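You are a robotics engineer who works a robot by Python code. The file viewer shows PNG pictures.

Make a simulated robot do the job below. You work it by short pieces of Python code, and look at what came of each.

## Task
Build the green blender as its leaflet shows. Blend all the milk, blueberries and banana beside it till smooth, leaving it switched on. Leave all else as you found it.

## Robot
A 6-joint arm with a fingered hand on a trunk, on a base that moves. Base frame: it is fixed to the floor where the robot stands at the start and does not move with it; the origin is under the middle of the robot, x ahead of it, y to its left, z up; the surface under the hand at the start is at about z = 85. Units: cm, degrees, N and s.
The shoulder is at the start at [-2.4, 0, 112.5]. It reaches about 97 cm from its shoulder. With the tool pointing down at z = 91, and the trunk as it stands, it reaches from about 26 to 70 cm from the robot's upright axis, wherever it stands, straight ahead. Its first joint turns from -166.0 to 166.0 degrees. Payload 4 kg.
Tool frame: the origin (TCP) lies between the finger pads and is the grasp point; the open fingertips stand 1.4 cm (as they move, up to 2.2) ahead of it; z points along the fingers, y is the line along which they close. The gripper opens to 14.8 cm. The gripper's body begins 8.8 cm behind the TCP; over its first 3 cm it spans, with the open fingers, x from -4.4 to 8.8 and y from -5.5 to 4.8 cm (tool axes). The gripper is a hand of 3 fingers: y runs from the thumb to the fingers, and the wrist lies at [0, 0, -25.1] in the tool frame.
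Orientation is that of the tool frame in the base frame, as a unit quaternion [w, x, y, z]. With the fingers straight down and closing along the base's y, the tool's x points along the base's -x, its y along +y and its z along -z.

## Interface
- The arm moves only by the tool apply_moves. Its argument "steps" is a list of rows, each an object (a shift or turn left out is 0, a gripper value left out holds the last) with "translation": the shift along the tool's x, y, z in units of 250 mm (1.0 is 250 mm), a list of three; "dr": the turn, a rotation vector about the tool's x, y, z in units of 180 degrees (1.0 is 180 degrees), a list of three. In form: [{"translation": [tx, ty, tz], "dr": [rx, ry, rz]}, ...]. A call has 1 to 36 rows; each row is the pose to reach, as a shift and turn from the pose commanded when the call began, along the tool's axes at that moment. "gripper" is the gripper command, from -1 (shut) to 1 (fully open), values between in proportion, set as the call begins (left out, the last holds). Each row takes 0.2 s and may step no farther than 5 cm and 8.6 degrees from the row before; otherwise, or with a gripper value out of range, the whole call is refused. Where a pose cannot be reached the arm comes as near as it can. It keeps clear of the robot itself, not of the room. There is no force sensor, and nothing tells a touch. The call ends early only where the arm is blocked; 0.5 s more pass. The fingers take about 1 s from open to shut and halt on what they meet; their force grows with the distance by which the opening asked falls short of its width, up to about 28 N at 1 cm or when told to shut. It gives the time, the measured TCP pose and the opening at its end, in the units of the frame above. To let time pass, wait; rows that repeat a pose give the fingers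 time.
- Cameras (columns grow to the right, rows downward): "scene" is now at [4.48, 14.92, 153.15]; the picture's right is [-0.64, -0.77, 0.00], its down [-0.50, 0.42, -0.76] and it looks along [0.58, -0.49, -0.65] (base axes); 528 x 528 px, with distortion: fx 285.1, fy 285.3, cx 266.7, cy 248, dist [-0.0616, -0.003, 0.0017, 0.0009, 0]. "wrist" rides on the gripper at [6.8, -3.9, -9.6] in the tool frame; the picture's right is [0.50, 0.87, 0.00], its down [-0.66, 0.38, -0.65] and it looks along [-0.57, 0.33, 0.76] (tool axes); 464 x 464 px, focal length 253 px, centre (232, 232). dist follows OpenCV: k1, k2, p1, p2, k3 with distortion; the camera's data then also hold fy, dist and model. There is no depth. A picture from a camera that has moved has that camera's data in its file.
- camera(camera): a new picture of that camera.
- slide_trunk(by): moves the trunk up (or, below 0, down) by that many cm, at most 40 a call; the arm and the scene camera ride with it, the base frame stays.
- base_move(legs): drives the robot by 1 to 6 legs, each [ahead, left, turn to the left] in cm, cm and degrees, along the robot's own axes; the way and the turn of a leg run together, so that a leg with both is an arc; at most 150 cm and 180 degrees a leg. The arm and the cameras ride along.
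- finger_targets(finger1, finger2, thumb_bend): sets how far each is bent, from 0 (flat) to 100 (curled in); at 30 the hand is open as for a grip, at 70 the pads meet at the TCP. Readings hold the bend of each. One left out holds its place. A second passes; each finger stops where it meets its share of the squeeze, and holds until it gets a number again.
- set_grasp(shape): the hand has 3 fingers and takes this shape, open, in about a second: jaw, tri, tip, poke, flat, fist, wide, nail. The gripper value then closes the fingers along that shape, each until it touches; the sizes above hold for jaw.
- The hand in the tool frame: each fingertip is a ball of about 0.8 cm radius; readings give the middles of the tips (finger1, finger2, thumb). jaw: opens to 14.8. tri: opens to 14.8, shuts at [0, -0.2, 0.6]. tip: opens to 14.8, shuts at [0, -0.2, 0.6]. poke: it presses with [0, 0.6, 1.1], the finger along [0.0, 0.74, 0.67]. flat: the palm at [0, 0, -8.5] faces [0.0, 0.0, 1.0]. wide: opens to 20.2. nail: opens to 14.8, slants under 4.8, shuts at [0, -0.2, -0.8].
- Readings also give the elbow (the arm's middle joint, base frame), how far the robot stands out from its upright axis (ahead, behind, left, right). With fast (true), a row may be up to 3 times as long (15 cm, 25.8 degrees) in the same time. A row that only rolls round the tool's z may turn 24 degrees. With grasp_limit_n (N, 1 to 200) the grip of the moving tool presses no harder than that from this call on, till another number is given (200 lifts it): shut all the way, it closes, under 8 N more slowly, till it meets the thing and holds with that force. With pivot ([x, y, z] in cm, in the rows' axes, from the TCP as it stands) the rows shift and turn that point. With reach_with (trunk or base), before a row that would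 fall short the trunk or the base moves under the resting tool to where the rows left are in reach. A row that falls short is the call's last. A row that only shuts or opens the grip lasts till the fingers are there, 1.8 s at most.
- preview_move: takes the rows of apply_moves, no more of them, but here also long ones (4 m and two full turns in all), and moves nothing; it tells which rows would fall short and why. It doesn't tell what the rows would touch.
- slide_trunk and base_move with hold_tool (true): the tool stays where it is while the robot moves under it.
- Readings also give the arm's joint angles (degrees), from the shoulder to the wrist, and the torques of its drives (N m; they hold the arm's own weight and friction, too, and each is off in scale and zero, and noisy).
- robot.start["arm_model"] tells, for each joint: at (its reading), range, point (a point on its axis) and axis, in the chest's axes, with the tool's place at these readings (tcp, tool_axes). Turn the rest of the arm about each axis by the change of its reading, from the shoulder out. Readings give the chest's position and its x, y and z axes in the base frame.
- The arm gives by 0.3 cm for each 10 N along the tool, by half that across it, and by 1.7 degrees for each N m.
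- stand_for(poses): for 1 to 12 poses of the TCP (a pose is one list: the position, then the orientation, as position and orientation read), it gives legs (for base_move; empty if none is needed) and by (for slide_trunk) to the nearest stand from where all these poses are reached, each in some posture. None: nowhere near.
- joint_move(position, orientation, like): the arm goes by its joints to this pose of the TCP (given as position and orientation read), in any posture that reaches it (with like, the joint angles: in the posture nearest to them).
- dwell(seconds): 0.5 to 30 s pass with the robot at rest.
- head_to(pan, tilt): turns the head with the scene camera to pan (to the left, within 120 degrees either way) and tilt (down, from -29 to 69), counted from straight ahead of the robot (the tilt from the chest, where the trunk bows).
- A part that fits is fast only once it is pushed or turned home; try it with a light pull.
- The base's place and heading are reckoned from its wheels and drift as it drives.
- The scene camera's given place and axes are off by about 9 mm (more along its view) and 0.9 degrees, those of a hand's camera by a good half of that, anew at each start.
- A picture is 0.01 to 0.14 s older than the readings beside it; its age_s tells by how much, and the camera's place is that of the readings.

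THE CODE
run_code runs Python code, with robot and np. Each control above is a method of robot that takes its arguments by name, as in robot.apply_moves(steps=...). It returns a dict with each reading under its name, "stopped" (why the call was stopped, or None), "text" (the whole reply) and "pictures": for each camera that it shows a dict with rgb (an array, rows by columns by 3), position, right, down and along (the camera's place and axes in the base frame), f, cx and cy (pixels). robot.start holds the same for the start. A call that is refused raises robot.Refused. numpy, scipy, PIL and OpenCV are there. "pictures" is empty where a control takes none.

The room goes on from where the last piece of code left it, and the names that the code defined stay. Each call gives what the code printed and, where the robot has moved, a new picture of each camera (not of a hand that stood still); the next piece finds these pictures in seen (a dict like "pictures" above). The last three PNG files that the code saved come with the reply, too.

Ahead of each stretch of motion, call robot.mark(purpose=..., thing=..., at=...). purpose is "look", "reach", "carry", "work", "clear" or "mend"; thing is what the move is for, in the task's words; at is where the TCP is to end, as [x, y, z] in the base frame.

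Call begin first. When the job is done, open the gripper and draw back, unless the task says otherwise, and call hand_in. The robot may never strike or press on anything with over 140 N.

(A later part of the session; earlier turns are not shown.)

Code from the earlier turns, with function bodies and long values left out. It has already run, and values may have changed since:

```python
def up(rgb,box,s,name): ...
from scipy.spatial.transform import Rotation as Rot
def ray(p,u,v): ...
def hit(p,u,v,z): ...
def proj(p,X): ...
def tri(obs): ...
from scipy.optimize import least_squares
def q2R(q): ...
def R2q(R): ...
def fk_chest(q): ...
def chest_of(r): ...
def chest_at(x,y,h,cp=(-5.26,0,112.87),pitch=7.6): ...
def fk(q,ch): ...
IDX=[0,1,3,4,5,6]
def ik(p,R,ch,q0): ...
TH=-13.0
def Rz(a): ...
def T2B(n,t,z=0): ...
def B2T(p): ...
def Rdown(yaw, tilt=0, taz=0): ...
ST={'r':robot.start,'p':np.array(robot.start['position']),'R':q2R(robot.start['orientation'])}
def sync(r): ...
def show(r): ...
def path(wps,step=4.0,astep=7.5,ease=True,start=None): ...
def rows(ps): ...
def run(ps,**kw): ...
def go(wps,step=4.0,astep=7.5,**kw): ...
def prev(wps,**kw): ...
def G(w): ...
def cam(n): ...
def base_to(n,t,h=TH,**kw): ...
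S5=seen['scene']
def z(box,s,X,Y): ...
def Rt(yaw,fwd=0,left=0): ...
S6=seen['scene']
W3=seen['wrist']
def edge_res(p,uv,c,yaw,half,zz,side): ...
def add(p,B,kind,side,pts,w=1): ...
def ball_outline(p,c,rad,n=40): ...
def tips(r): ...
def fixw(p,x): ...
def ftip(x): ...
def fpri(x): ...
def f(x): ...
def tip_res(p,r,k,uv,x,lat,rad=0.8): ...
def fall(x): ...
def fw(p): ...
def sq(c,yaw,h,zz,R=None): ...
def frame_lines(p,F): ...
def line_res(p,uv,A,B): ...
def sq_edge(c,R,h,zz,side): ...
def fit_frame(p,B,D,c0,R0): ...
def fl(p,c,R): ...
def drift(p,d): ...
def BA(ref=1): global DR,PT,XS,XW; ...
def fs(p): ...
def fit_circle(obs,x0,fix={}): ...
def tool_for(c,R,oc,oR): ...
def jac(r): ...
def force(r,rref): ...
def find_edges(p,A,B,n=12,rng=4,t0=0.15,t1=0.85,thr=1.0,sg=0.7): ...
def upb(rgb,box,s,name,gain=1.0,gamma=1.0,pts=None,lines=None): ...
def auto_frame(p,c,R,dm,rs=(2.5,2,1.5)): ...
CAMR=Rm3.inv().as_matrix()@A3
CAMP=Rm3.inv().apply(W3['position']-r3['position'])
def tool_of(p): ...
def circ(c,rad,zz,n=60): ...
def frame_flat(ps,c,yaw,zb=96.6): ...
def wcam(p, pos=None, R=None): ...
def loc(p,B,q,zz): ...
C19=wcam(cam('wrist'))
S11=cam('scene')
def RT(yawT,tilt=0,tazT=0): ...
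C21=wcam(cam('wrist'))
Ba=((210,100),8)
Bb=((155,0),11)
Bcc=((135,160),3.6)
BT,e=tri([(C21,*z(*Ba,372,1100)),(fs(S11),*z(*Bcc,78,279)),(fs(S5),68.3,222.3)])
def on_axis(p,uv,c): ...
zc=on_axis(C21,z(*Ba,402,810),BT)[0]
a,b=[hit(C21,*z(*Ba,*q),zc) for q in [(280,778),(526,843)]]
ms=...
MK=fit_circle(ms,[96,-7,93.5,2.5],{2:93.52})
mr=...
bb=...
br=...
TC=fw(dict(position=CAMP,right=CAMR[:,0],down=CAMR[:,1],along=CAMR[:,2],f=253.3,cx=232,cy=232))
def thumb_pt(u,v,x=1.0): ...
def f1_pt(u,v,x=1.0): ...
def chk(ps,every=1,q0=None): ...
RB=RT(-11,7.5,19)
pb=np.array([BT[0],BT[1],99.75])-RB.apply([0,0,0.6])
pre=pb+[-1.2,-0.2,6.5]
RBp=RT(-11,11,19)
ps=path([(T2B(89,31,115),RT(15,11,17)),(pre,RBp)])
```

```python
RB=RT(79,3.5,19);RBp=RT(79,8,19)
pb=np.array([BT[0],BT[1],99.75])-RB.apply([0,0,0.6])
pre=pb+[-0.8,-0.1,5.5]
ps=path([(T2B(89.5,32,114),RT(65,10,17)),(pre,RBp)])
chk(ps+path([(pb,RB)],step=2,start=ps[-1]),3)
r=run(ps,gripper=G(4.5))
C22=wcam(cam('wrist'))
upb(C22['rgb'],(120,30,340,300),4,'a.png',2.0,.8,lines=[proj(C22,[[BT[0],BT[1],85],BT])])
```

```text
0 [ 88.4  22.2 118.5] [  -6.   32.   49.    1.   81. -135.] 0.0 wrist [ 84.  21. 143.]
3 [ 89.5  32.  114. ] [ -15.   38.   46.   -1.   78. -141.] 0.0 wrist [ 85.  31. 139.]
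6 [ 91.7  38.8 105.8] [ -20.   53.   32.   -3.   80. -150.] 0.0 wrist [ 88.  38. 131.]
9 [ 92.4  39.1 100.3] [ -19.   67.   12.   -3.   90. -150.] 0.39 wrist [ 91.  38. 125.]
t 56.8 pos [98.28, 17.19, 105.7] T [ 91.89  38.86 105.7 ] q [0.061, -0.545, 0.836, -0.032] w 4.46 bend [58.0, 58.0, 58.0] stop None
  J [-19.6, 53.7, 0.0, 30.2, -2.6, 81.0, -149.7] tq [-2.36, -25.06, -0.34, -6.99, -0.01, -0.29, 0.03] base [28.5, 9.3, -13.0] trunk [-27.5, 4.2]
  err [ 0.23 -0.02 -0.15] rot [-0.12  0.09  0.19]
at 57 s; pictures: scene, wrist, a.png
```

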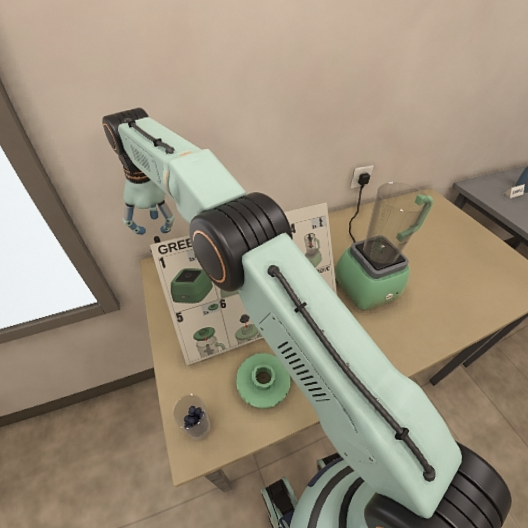

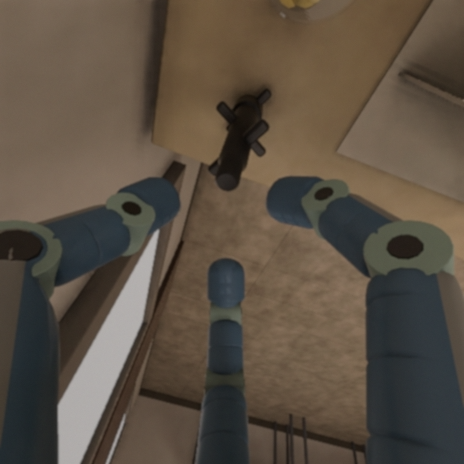

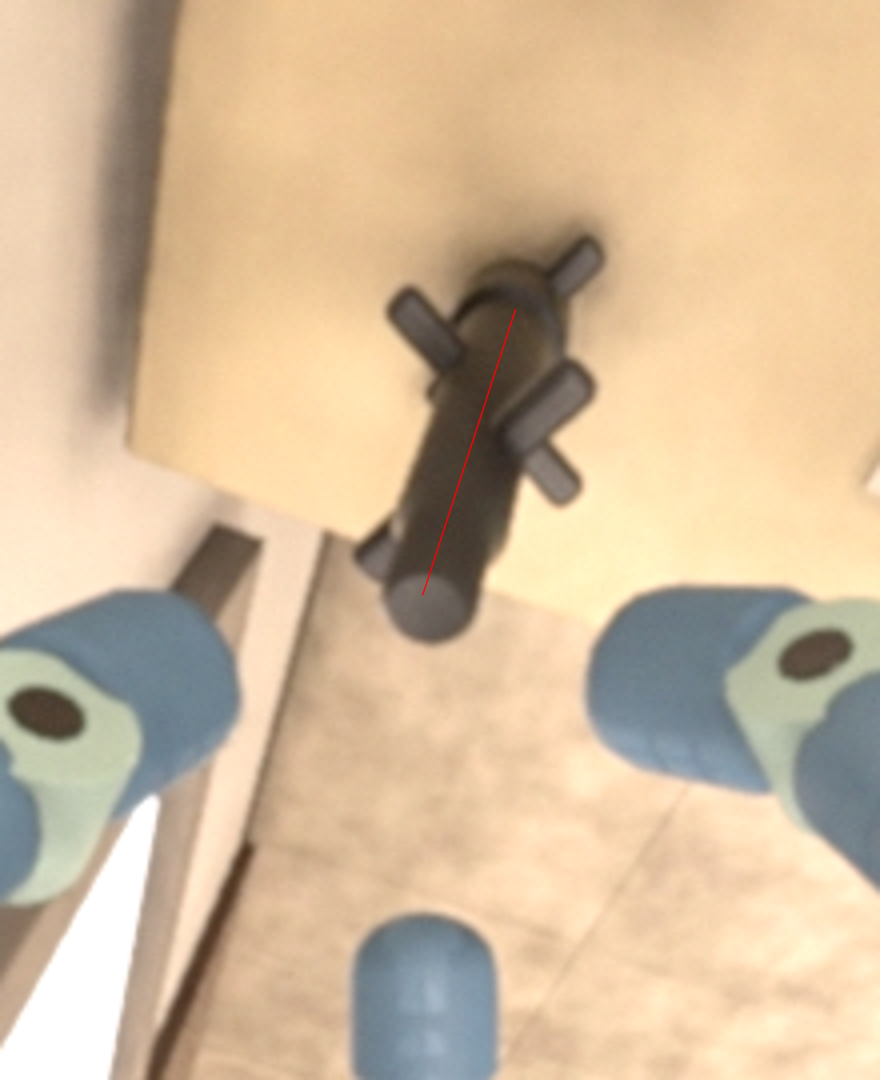

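```python
Bd=((120,30),4)
X,e=tri([(C22,*z(*Bd,431,609)),(C21,*z(*Ba,372,1100))]);print(X,e)
X2,e=tri([(C22,*z(*Bd,431,609)),(C21,*z(*Ba,372,1100)),(fs(S11),*z(*Bcc,78,279))]);print(X2,e)
print(hit(C22,*z(*Bd,431,609),100.55),hit(C22,*z(*Bd,515,305),85.6))
def wing(p,B,q1,q2,c):
    s=least_squares(lambda x:np.r_[proj(p,[c[0]+x[1]*np.cos(x[0]),c[1]+x[1]*np.sin(x[0]),x[2]])[0]-z(*B,*q1),proj(p,[c[0]-x[1]*np.cos(x[0]),c[1]-x[1]*np.sin(x[0]),x[2]])[0]-z(*B,*q2)],[0,2.8,92]);print(np.degrees(s.x[0]),s.x[1:],s.fun)
wing(C22,Bd,(400,296),(571,495),X2);wing(C22,Bd,(585,372),(362,567),X2)
print('low',[(hit(C22,*z(*Bd,596,247),zz)-X2).round(2) for zz in (86,87,88)])
print('top dia',np.linalg.norm(hit(C22,*z(*Bd,385,595),100.5)-hit(C22,*z(*Bd,478,620),100.5)))
```

```text
[ 98.78  17.44 100.56] [0.08, 0.08]
[ 98.78  17.42 100.63] [0.08, 0.1, 0.06]
[ 98.73  17.53 100.55] [98.88 17.06 85.6 ]
-40.51295006795106 [ 2.79 91.72] [0.34 0.08 0.37 0.14]
-310.0149654057901 [-2.85 95.87] [0.59 0.22 0.7  0.18]
low [array([ -1.7 ,  -2.05, -14.63]), array([ -1.69,  -2.26, -13.63]), array([ -1.68,  -2.46, -12.63])]
top dia 1.466170934306489
at 57 s; pictures: none, as the robot has not moved
```

```python
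BT=np.array([98.78,17.42,100.56])
RB=RT(79,5.5,19)
pb=np.array([BT[0]-0.08,BT[1]+0.03,99.7])-RB.apply([0,0,0.6])
prev([(pb,RB)])
robot.mark(purpose='reach',thing='blade',at=pb.tolist())
r=go([(pb+[-0.1,0,2.2],RB,2),(pb,RB,1.2)])
C23=wcam(cam('wrist'));print(tips(r).mean(0))
upb(C23['rgb'],(120,60,340,330),4,'a.png',2.0,.8,lines=[proj(C23,[[BT[0],BT[1],85],BT]),proj(C23,circ(BT,.7,BT[2]))])
```

```text
every row is in reach
fingertips at the last pose, as now bent (base frame): [[96.4, 15.7, 99.5], [98.5, 20.4, 99.7], [101.6, 16.2, 100.0]]
t 58.0 pos [98.84, 17.4, 100.32] T [ 92.39  39.19 100.32] q [0.043, -0.546, 0.836, -0.023] w 4.46 bend [58.0, 58.0, 58.0] stop None
  J [-19.5, 59.8, 0.0, 26.6, -2.7, 80.7, -149.8] tq [-2.48, -25.42, -0.43, -7.74, -0.03, -0.29, 0.12] base [28.49, 9.3, -13.0] trunk [-27.5, 4.2]
  err [ 0.2  -0.04  0.02] rot [-0.12 -0.1   0.29]
[98.89 17.43 99.73]
at 58 s; pictures: scene, wrist, a.png
```

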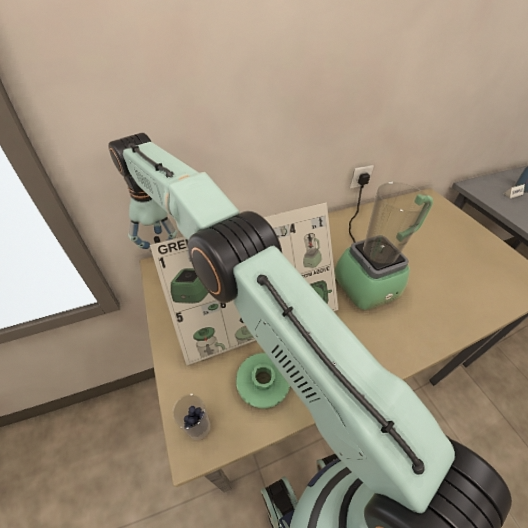

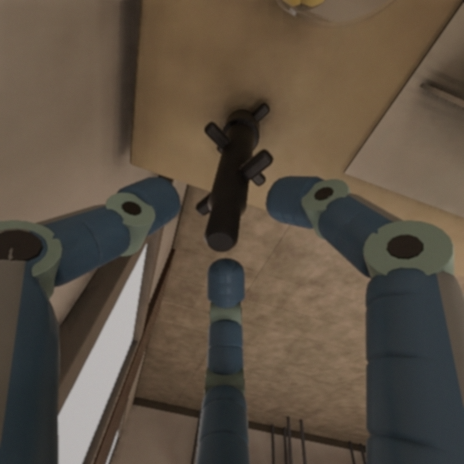

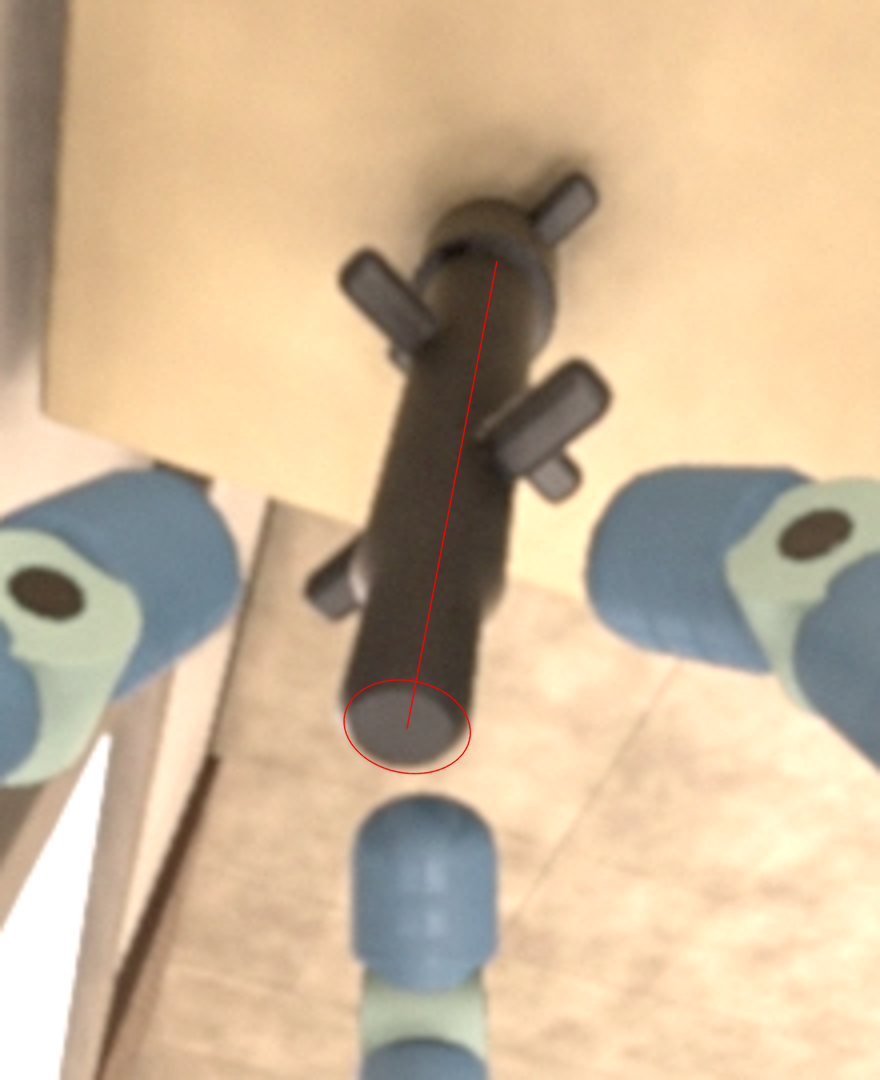

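```python
r=run([(pb,RB)]*3,gripper=-1,grasp_limit_n=18)
print(r['fingertips']);C24=wcam(cam('wrist'))
robot.mark(purpose='carry',thing='blade',at=[62.9,-30.4,114.5])
r=go([(pb+[0,0,1.2],RB,1.2),(pb+T2B(-1.5,-1,6),RT(79,8,19),3)])
print(r['fingertips']);C25=wcam(cam('wrist'));rb0=r
upb(C24['rgb'],(120,60,340,330),4,'a.png',2.0,.8,lines=[proj(C24,[[BT[0],BT[1],85],BT]),proj(C24,circ(BT,.7,BT[2]))])
upb(C25['rgb'],(120,60,340,330),4,'b.png',2.0,.8,lines=[proj(C24,[[BT[0],BT[1],85],BT]),proj(C24,circ(BT,.7,BT[2]))])
```

```text
t 59.9 pos [98.83, 17.42, 100.3] T [ 92.38  39.21 100.3 ] q [0.043, -0.546, 0.836, -0.023] w 1.38 bend [68.0, 67.0, 66.0] stop None
  J [-19.5, 59.7, 0.0, 26.9, -2.7, 80.6, -149.7] tq [-1.97, -25.64, 0.01, -8.4, 0.07, -0.2, 0.06] base [28.49, 9.29, -13.0] trunk [-27.5, 4.2]
  err [ 0.19 -0.02  0.  ] rot [-0.12 -0.1   0.29]
[[0.95, 0.64, 0.56], [-1.28, 0.69, 0.48], [-0.09, -1.33, 0.45]]
t 60.9 pos [96.96, 16.91, 106.3] T [ 90.67  38.29 106.3 ] q [0.062, -0.545, 0.835, -0.031] w 1.38 bend [68.0, 67.0, 66.0] stop None
  J [-19.3, 48.9, 0.0, 38.9, -2.6, 77.1, -149.8] tq [-1.95, -23.43, -0.13, -7.88, 0.08, -0.31, -0.03] base [28.49, 9.29, -12.9] trunk [-27.5, 4.2]
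  err [0.  0.1 0. ] rot [0.04 0.05 0.27]
[[0.95, 0.64, 0.56], [-1.28, 0.69, 0.48], [-0.09, -1.33, 0.45]]
at 61 s; pictures: scene, wrist, a.png, b.png
```

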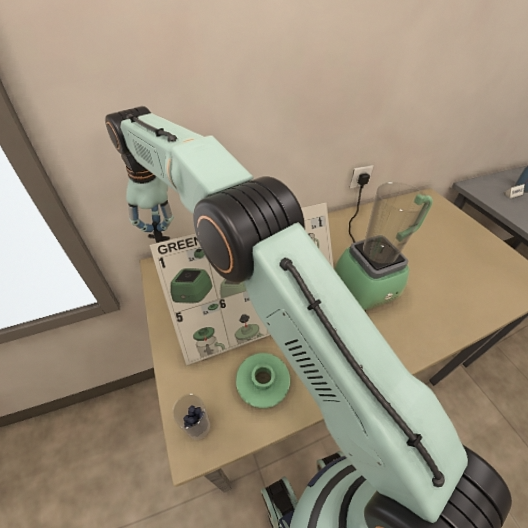

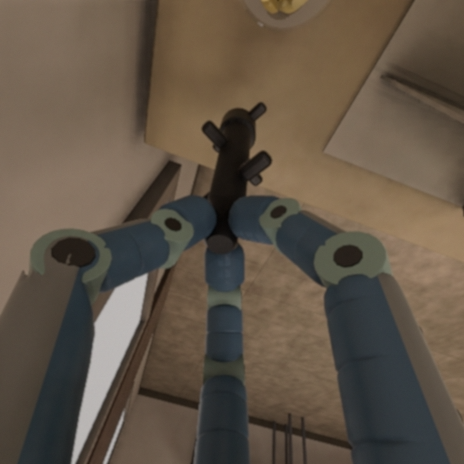

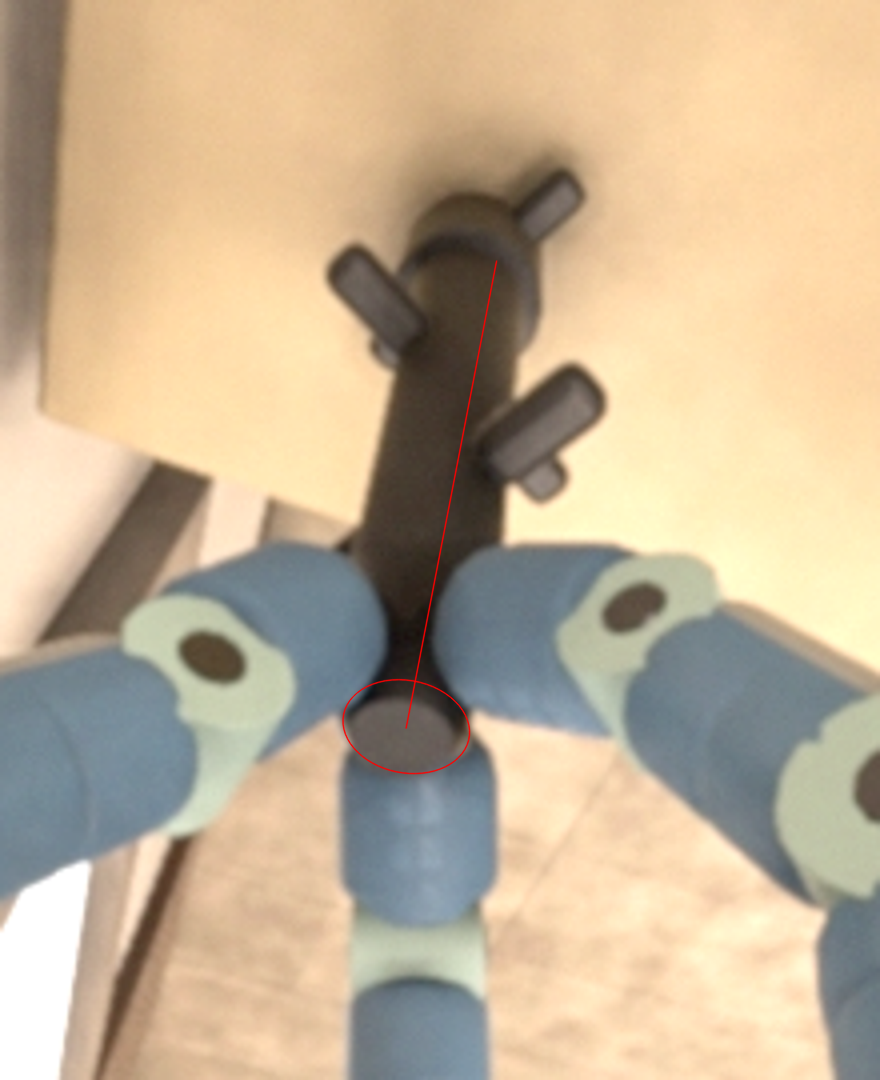

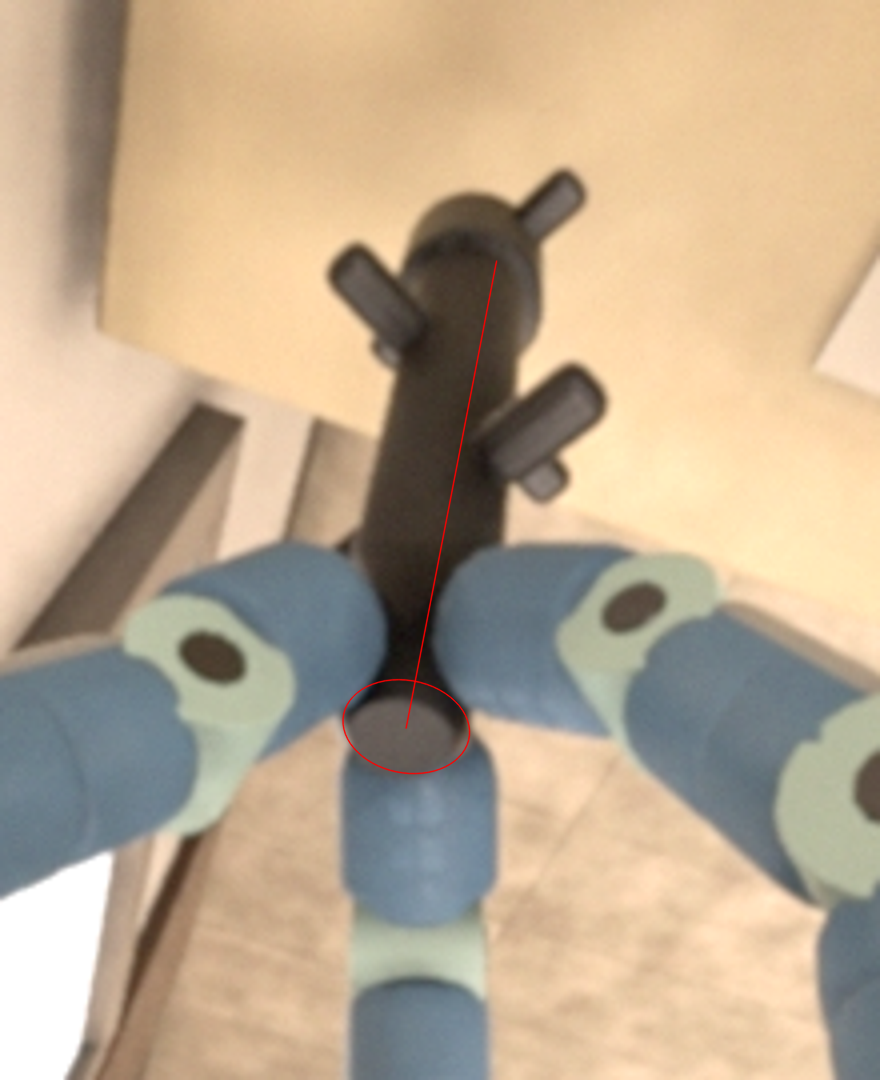

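```python
Be=((120,60),4)
ft=[((404,727),(404,733),100.56),((357,262),(346,258),91.72),((567,488),(553,488),91.72),((594,381),(589,387),95.87),((586,187),(574,183),86.6)]
M=np.array([hit(C23,*z(*Be,*a),zz) for a,b,zz in ft]);print(M-BT)
ax0=(M[0,:2]+ (M[1,:2]+M[2,:2])/2)/2;print('axis',ax0,(M[1,:2]+M[2,:2])/2-M[0,:2], np.degrees(np.arctan2(*(M[1]-M[2])[[1,0]])))
# hub bottom edge in C23
hb=[(C23,z(*Be,*q)) for q in [(440,225),(462,205),(492,198),(522,207)]];HB=fit_circle(hb,[*BT[:2],85,1.35],{2:85.05,3:1.35})
O=np.array([*ax0,85.0]);BYAW=-40.4
Ml=Rz(-BYAW).apply(M-O)
def blade_pose(C,B,uvs,c0,R0,idx=range(5)):
    s=least_squares(lambda x:np.r_[np.ravel([proj(C,x[:3]+(Rot.from_rotvec(np.radians(x[3:]))*R0).apply(Ml[i]))[0]-z(*B,*q) for i,q in zip(idx,uvs)]),(C['tR'].inv().apply(x[:3]+(Rot.from_rotvec(np.radians(x[3:]))*R0).apply(Ml[0])-C['tp'])[2]-ZT)/0.03],[*c0,0,0,0]);print(np.round(s.fun,1))
    return s.x[:3],Rot.from_rotvec(np.radians(s.x[3:]))*R0
ZT=C23['tR'].inv().apply(M[0]-C23['tp'])[2]
c,R=blade_pose(C25,Be,[b for a,b,zz in ft],O+[-1,-.5,6],Rz(BYAW))
BC=C25['tR'].inv().apply(c-C25['tp']);BR_=C25['tR'].inv()*R;print(BC,BR_.apply([0,0,1]))
PIN=np.array([62.9,-30.4]);
pI,RI=tool_for([*PIN,102.3],Rz(-12.7-90),BC,BR_);print(pI,RI.apply([0,0,1]))
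def blade_wp(n,t,zb,yaw,tilt,taz):
    ax=np.array([np.sin(np.radians(taz+TH)),-np.cos(np.radians(taz+TH)),0])
    return tool_for(T2B(n,t,zb),Rot.from_rotvec(ax*np.radians(tilt))*Rz(yaw),BC,BR_)
wps=[blade_wp(91,33,101,-48,10,14),blade_wp(89,21,112.5,-62,20,4),blade_wp(81,4,118.5,-82,13,-12),blade_wp(68.2,-15.2,119,-102.7,2,-35)]
ps=path(wps,step=4)
chk(ps,2)
for p,R in ps[::2]: print(B2T(p+R.apply(BC)).round(1),end=' ')
```

```text
[[  0.03  -0.01   0.  ]
 [  2.14  -1.86  -8.84]
 [ -2.     1.7   -8.84]
 [ -1.68  -2.21  -4.69]
 [ -1.61  -2.18 -13.96]]
axis [98.83 17.37] [ 0.04 -0.07] -40.669718765467074
circle [98.93 17.45 85.05  1.35] T [92.47 39.25 85.05] 0.01
[-0.1  0.1  0.3  0.   0.  -0.3  0.  -0.1 -0.2  0.2 -0. ]
[ 0.63  0.87 15.26] [-0.05 -0.06 -1.  ]
[ 62.79 -30.39 117.6 ] [ 0.05 -0.05 -1.  ]
0 [ 89.9  36.2 109.5] [ -18.   42.   47.   -2.   74. -149.] 0.0 wrist [ 86.  35. 134.]
2 [ 88.4  32.3 116. ] [ -15.   32.   56.   -2.   71. -148.] 0.0 wrist [ 82.  30. 140.]
4 [ 86.5  27.6 120.4] [ -12.   22.   65.   -2.   67. -146.] 0.0 wrist [ 79.  26. 144.]
6 [ 84.6  22.9 124.7] [  -8.   15.   71.   -1.   65. -144.] 0.0 wrist [ 75.  22. 148.]
8 [ 82.5  17.4 128.2] [  -2.   10.   72.   -0.   68. -143.] 0.0 wrist [ 73.  17. 151.]
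10 [ 80.   11.  130.8] [   5.    9.   68.    1.   75. -142.] 0.0 wrist [ 71.  12. 154.]
12 [ 77.5   4.7 133.4] [  13.   10.   62.    2.   83. -142.] 0.0 wrist [ 70.   6. 157.]
14 [ 74.2  -1.9 133.7] [  22.   11.   60.    4.   88. -143.] 0.0 wrist [ 69.  -0. 158.]
16 [ 70.9  -8.4 134. ] [  31.   14.   55.    5.   94. -145.] 0.0 wrist [ 67.  -7. 159.]
18 [ 67.7 -14.9 134.3] [  39.   19.   47.    5.  102. -145.] 0.0 wrist [ 65. -13. 159.]
[91.5 36.6 94.3] [ 91.  33. 101.] [ 90.2  28.3 105.5] [ 89.4  23.5 110.2] [ 87.4  17.5 113.7] [ 84.3  10.7 116.1] [ 81.    4.  118.5] [ 76.7  -2.5 118.6] [ 72.5  -8.9 118.8] [ 68.2 -15.2 119. ]
at 61 s; pictures: none, as the robot has not moved
```

```python
pH,RI=tool_for([*PIN,103.5],Rz(-102.7),BC,BR_)
ps=path(wps+[(pH+[0,0,11],RI,3),(pH,RI,3)],step=4)
r=run(ps);rb1=r
C26=wcam(cam('wrist'));S13=cam('scene')
def blade_lines(C,c,R): return [proj(C,[c,c+R.apply([0,0,15.56])]),proj(C,c+R.apply(circ((0,0),1.35,0)))]
c=C26['tp']+C26['tR'].apply(BC);R=C26['tR']*BR_;print(c,R.as_euler('xyz',degrees=True))
upb(C26['rgb'],(140,30,330,270),4.6,'a.png',2.2,.75,lines=blade_lines(C26,c,R)+[proj(C26,sq(PIN,-12.7,.42,101.4))])
upb(S13['rgb'],(330,140,450,300),7,'b.png',1.4,.9,lines=blade_lines(fs(S13),c,R)+[proj(fs(S13),sq(PIN,-12.7,.42,101.4))])
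```

```text
t 66.3 pos [63.08, -30.48, 118.84] T [ 68.32 -15.51 118.84] q [0.026, -0.051, 0.998, -0.029] w 1.42 bend [69.0, 67.0, 66.0] stop None
  J [37.7, 16.8, 0.0, 76.3, 5.2, 76.5, -147.0] tq [0.04, -16.79, 0.11, -7.65, -0.09, -0.27, 0.04] base [28.49, 9.29, -13.0] trunk [-27.5, 4.2]
  err [ 0.29 -0.09  0.04] rot [-0.1  -0.06  0.32]
[ 63.07 -30.46 103.48] [   0.01   -0.04 -102.51]
at 66 s; pictures: scene, wrist, a.png, b.png
```

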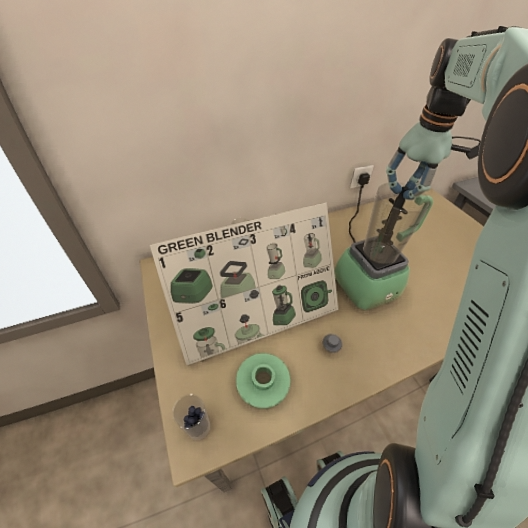

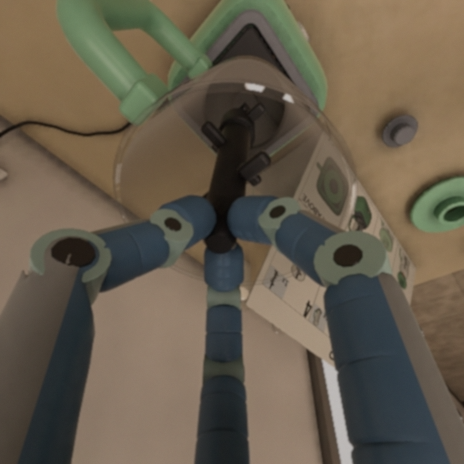

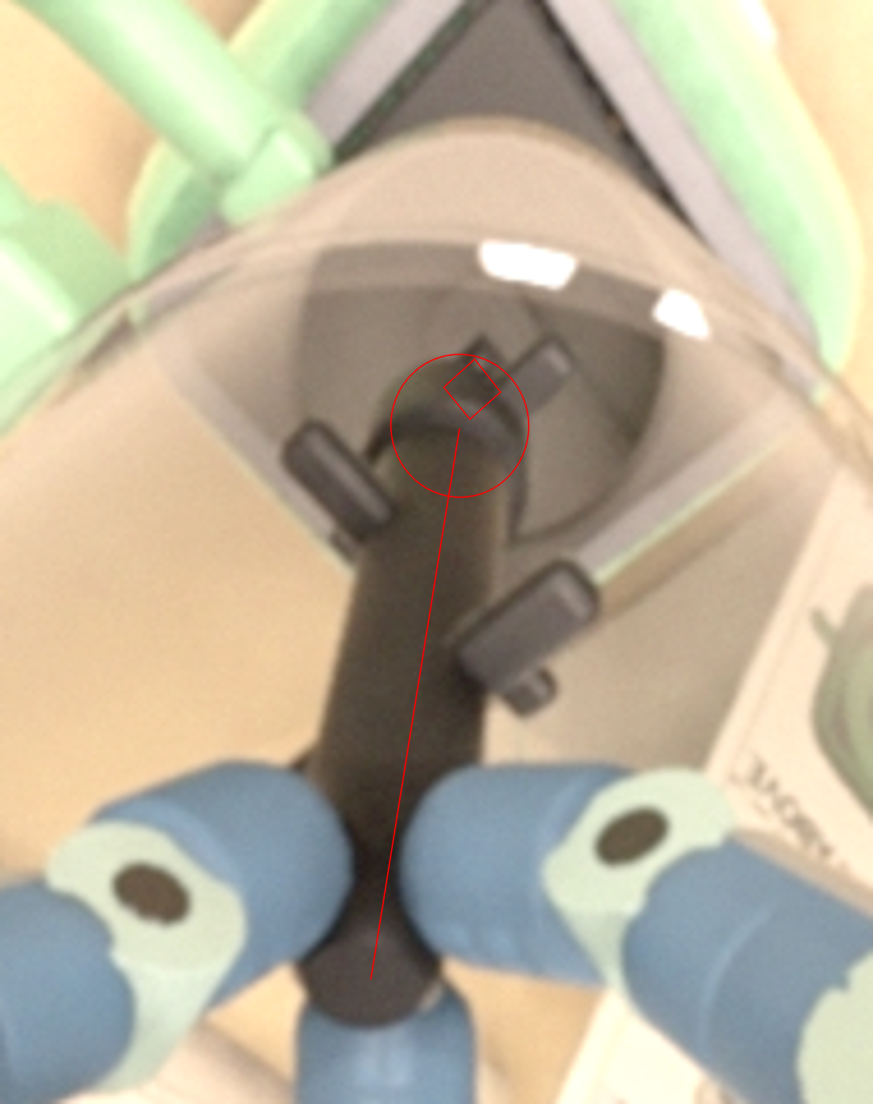

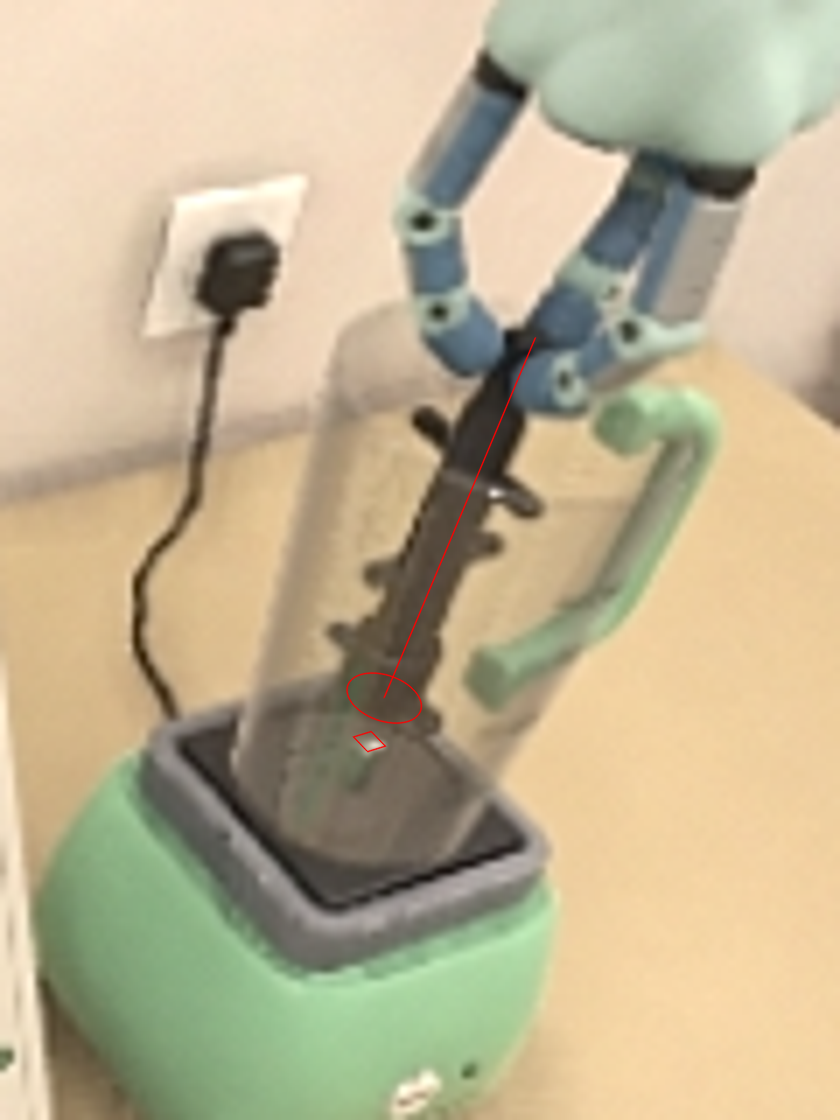

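```python
Bf=((140,30),4.6)
c,R=blade_pose(C26,Bf,[(371,979),(303,436),(541,700),(581,583),(560,352)],c,R);print(c,R.as_euler('xyz',degrees=True))
BC=C26['tR'].inv().apply(c-C26['tp']);BR_=C26['tR'].inv()*R
cor=Rz(-12.7).apply([-.42,-.42,0])
print('pin from foot corner',[(hit(C26,*z(*Bf,483,334),zz)-cor).round(2) for zz in (99,99.3,99.6)])
for n,q,zz,side,h in [('frameR',(400,60),98.65,'R',5.03),('frameR',(335,135),98.65,'R',5.03),('frameN',(590,65),98.65,'N',5.03),('frameN',(670,195),98.65,'N',5.03),('footR',(440,65),98.8,'R',4.7),('footN',(575,70),98.8,'N',4.7)]:
    print(n,Rz(12.7).apply(hit(C26,*z(*Bf,*q),zz)-[*PIN,0])[:2].round(2))
print('scene pin',hit(fs(S13),*z((330,140),7,372,745),101.4))
upb(C26['rgb'],(205,85,280,160),13,'a.png',2.5,.7,lines=blade_lines(C26,c,R)+[proj(C26,sq(PIN,-12.7,.42,zz)) for zz in (99.3,101.4)])
upb(S13['rgb'],(362,215,412,270),18,'b.png',1.7,.9)
```

```text
[-0.   0.2 -0.1  0.2 -0.3 -0.2  0.2 -0.2  0.2  0.1  0. ]
[ 63.19 -30.51 103.48] [   0.51   -0.03 -102.48]
pin from foot corner [array([ 62.97, -30.24,  99.  ]), array([ 62.9 , -30.28,  99.3 ]), array([ 62.83, -30.32,  99.6 ])]
frameR [-2.26 -5.06]
frameR [-0.42 -5.04]
frameN [-5.   -2.54]
frameN [-4.94  0.29]
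footR [-2.81 -4.49]
footN [-4.74 -2.68]
scene pin [ 62.69 -30.32 101.4 ]
at 66 s; pictures: a.png, b.png
```

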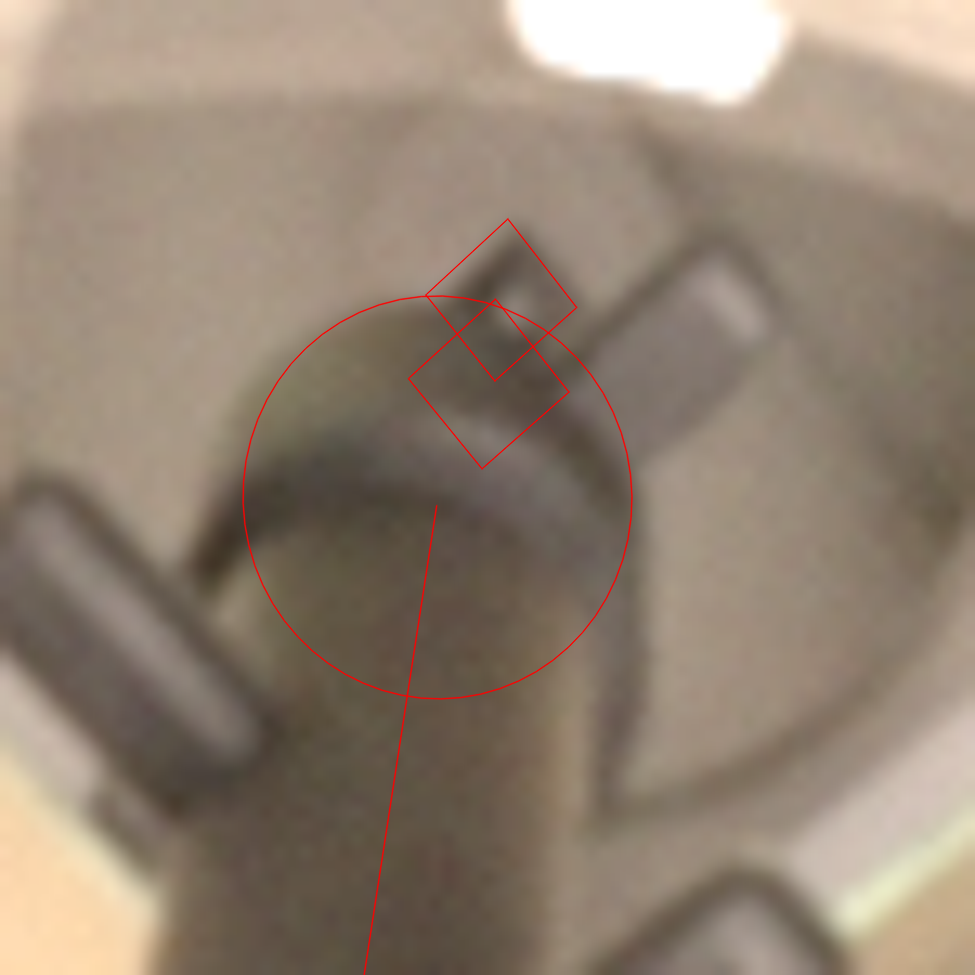

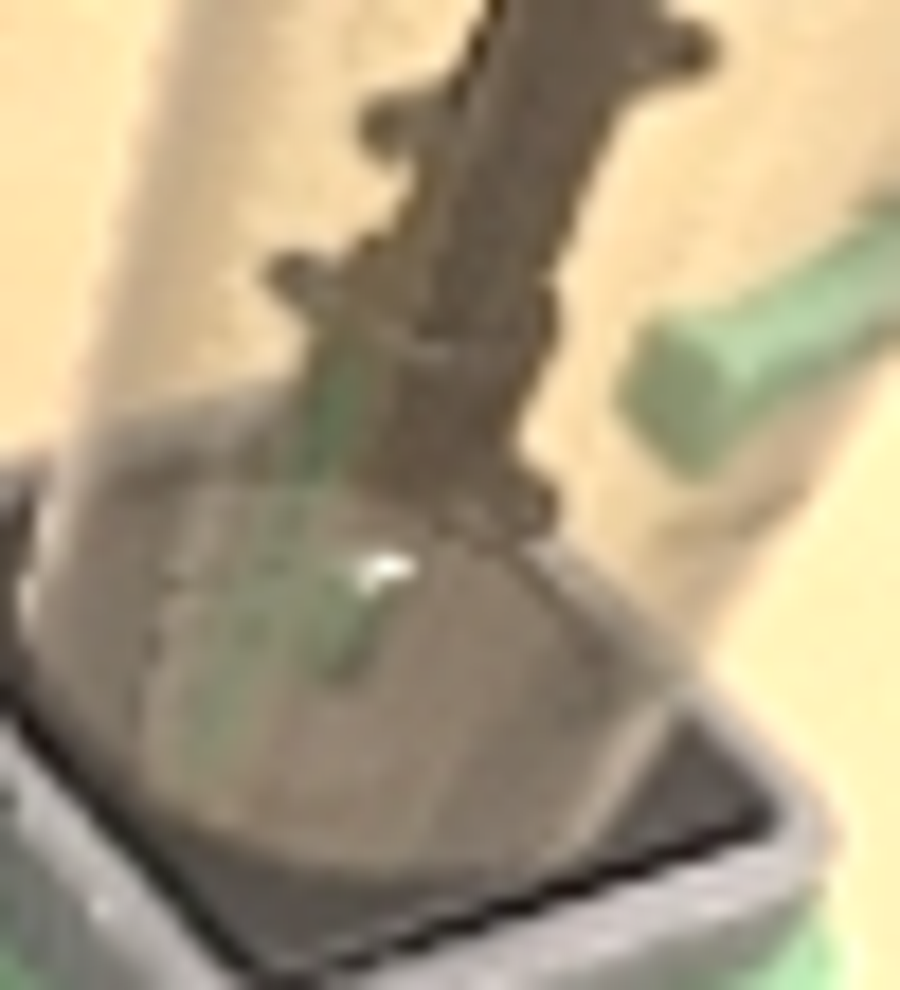

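```python
pc=ST['p']+[-0.37,0.17,0];zb0=103.48
def at_bottom(zb): return pc+[0,0,zb-zb0]
r=go([(at_bottom(102.2),RI,0.7),(at_bottom(100.8),RI,0.3)])
print(force(r,rb1),r['fingertips'])
C27=wcam(cam('wrist'));S14=cam('scene')
c=C27['tp']+C27['tR'].apply(BC);R=C27['tR']*BR_;print(c)
upb(C27['rgb'],(140,30,330,270),4.6,'a.png',2.2,.75,lines=blade_lines(C27,c,R))
upb(S14['rgb'],(330,140,450,300),7,'b.png',1.4,.9)
```

```text
t 67.9 pos [62.68, -30.31, 116.18] T [ 67.89 -15.43 116.18] q [0.026, -0.05, 0.998, -0.03] w 1.41 bend [69.0, 67.0, 66.0] stop None
  J [37.6, 16.5, 0.0, 81.1, 5.2, 71.9, -147.3] tq [0.09, -16.1, 0.21, -8.07, 0.06, -0.22, 0.07] base [28.49, 9.29, -13.0] trunk [-27.5, 4.2]
  err [ 0.26 -0.09  0.06] rot [-0.22 -0.06  0.2 ]
[-0.34 -0.41 -0.29] [[0.98, 0.39, 0.48], [-1.28, 0.69, 0.48], [-0.09, -1.33, 0.45]]
[ 62.82 -30.37 100.84]
at 68 s; pictures: scene, wrist, a.png, b.png
```

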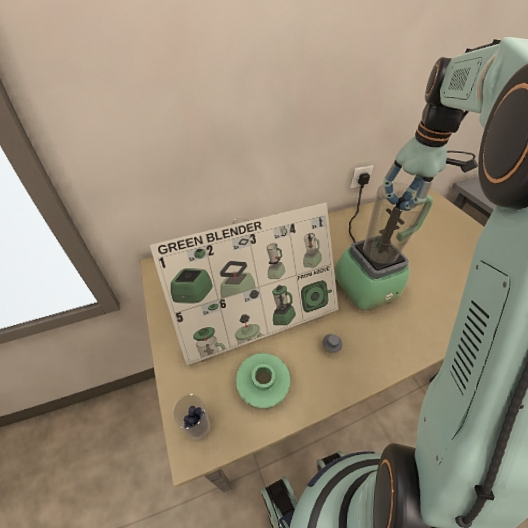

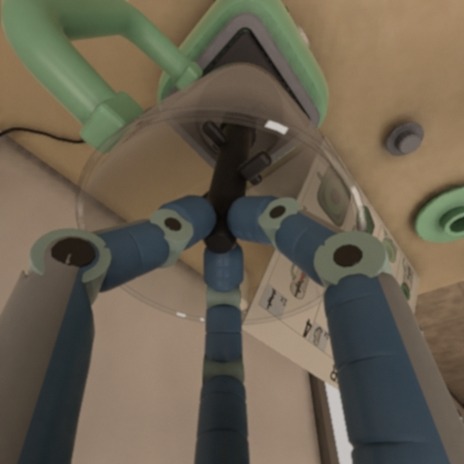

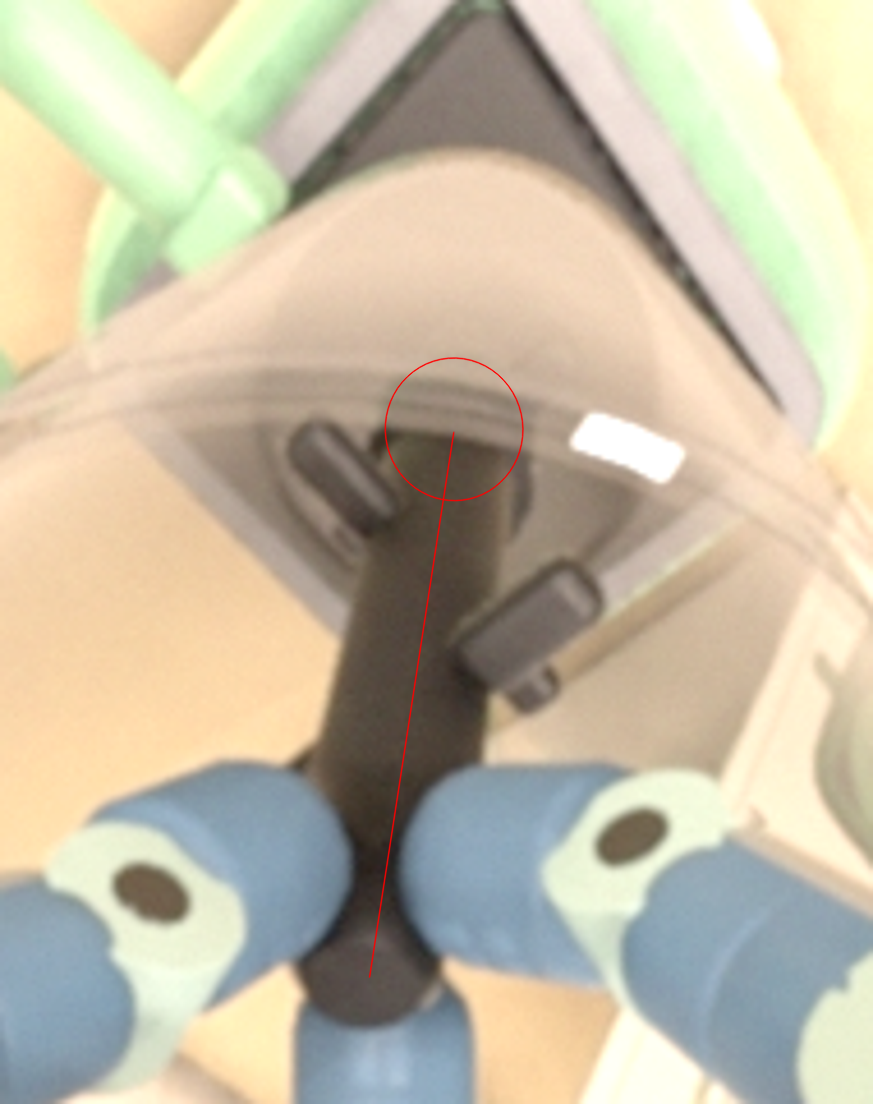

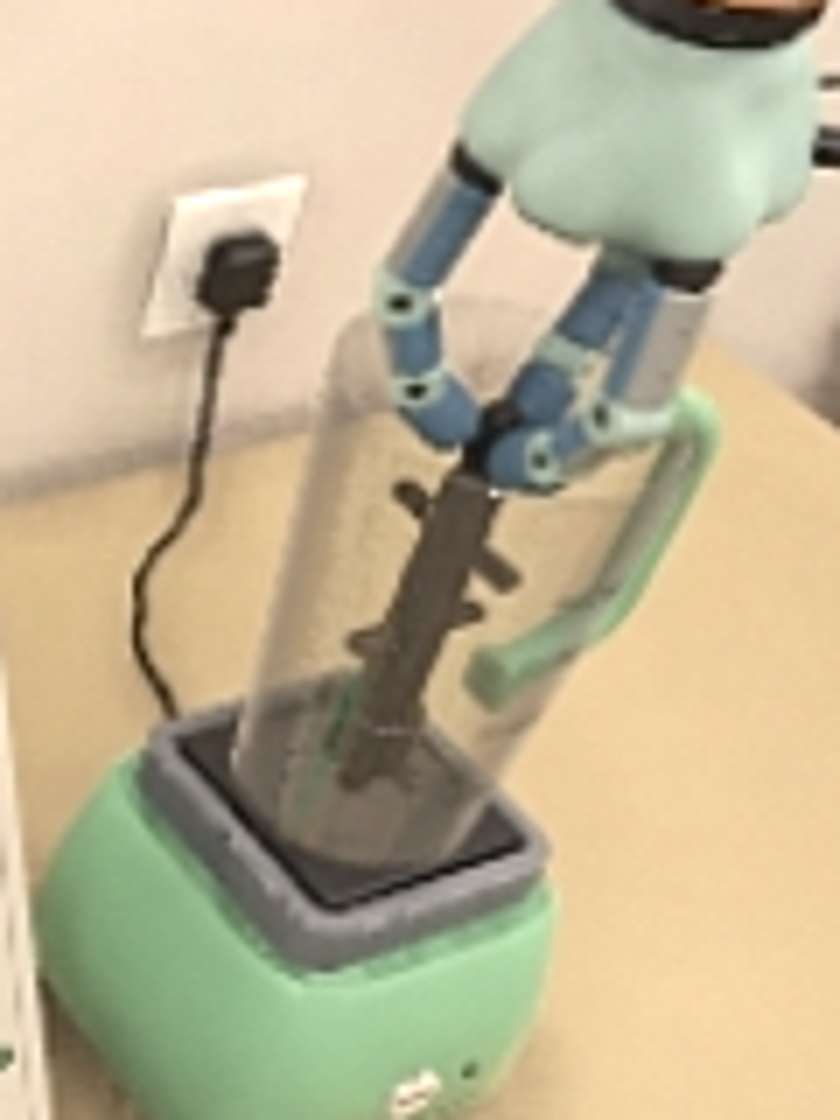

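```python
robot.mark(purpose='work',thing='blade',at=at_bottom(99).tolist())
for zb in (99.4,98.9,98.5):
    r=go([(at_bottom(zb),RI,0.35)]);F=force(r,rb1);print(zb,F,r['fingertips'])
    if F[2]>8: break
C28=cam('wrist');S15=cam('scene')
upb(C28['rgb'],(0,30,464,400),2.4,'a.png',2.0,.75)
upb(S15['rgb'],(330,140,450,300),7,'b.png',1.4,.9)
```

```text
t 69.0 pos [62.65, -30.27, 114.71] T [ 67.85 -15.4  114.71] q [0.026, -0.05, 0.998, -0.03] w 1.41 bend [69.0, 67.0, 66.0] stop None
  J [37.4, 16.8, 0.0, 82.9, 5.3, 69.7, -147.4] tq [-0.25, -16.26, -0.24, -8.22, 0.03, -0.22, 0.04] base [28.49, 9.3, -13.0] trunk [-27.5, 4.2]
  err [ 0.23 -0.05 -0.01] rot [-0.22 -0.06  0.2 ]
99.4 [-0.32 -0.43 -0.63] [[0.98, 0.39, 0.48], [-1.28, 0.69, 0.48], [-0.09, -1.33, 0.45]]
t 69.9 pos [62.63, -30.3, 114.37] T [ 67.84 -15.43 114.37] q [0.026, -0.05, 0.998, -0.03] w 1.41 bend [69.0, 67.0, 66.0] stop None
  J [37.4, 16.9, 0.0, 83.4, 5.3, 69.1, -147.4] tq [-0.19, -14.99, -0.26, -7.14, 0.17, -0.07, 0.11] base [28.49, 9.3, -13.0] trunk [-27.5, 4.2]
  err [ 0.21 -0.08  0.15] rot [-0.22 -0.06  0.2 ]
98.9 [-0.44 -1.04  1.9 ] [[0.98, 0.39, 0.48], [-1.28, 0.69, 0.48], [-0.09, -1.33, 0.45]]
t 70.8 pos [62.54, -30.28, 114.39] T [ 67.75 -15.44 114.39] q [0.026, -0.05, 0.998, -0.03] w 1.48 bend [69.0, 67.0, 66.0] stop None
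  J [37.4, 16.9, 0.0, 83.5, 5.2, 69.0, -147.3] tq [-0.43, -9.25, -0.45, -3.65, 0.04, 0.31, 0.03] base [28.5, 9.29, -13.0] trunk [-27.5, 4.2]
  err [ 0.12 -0.06  0.57] rot [-0.22 -0.06  0.2 ]
98.5 [ 0.35 -1.28 11.52] [[0.98, 0.39, 0.48], [-1.28, 0.69, 0.48], [-0.09, -1.33, 0.45]]
at 71 s; pictures: scene, wrist, a.png, b.png
```

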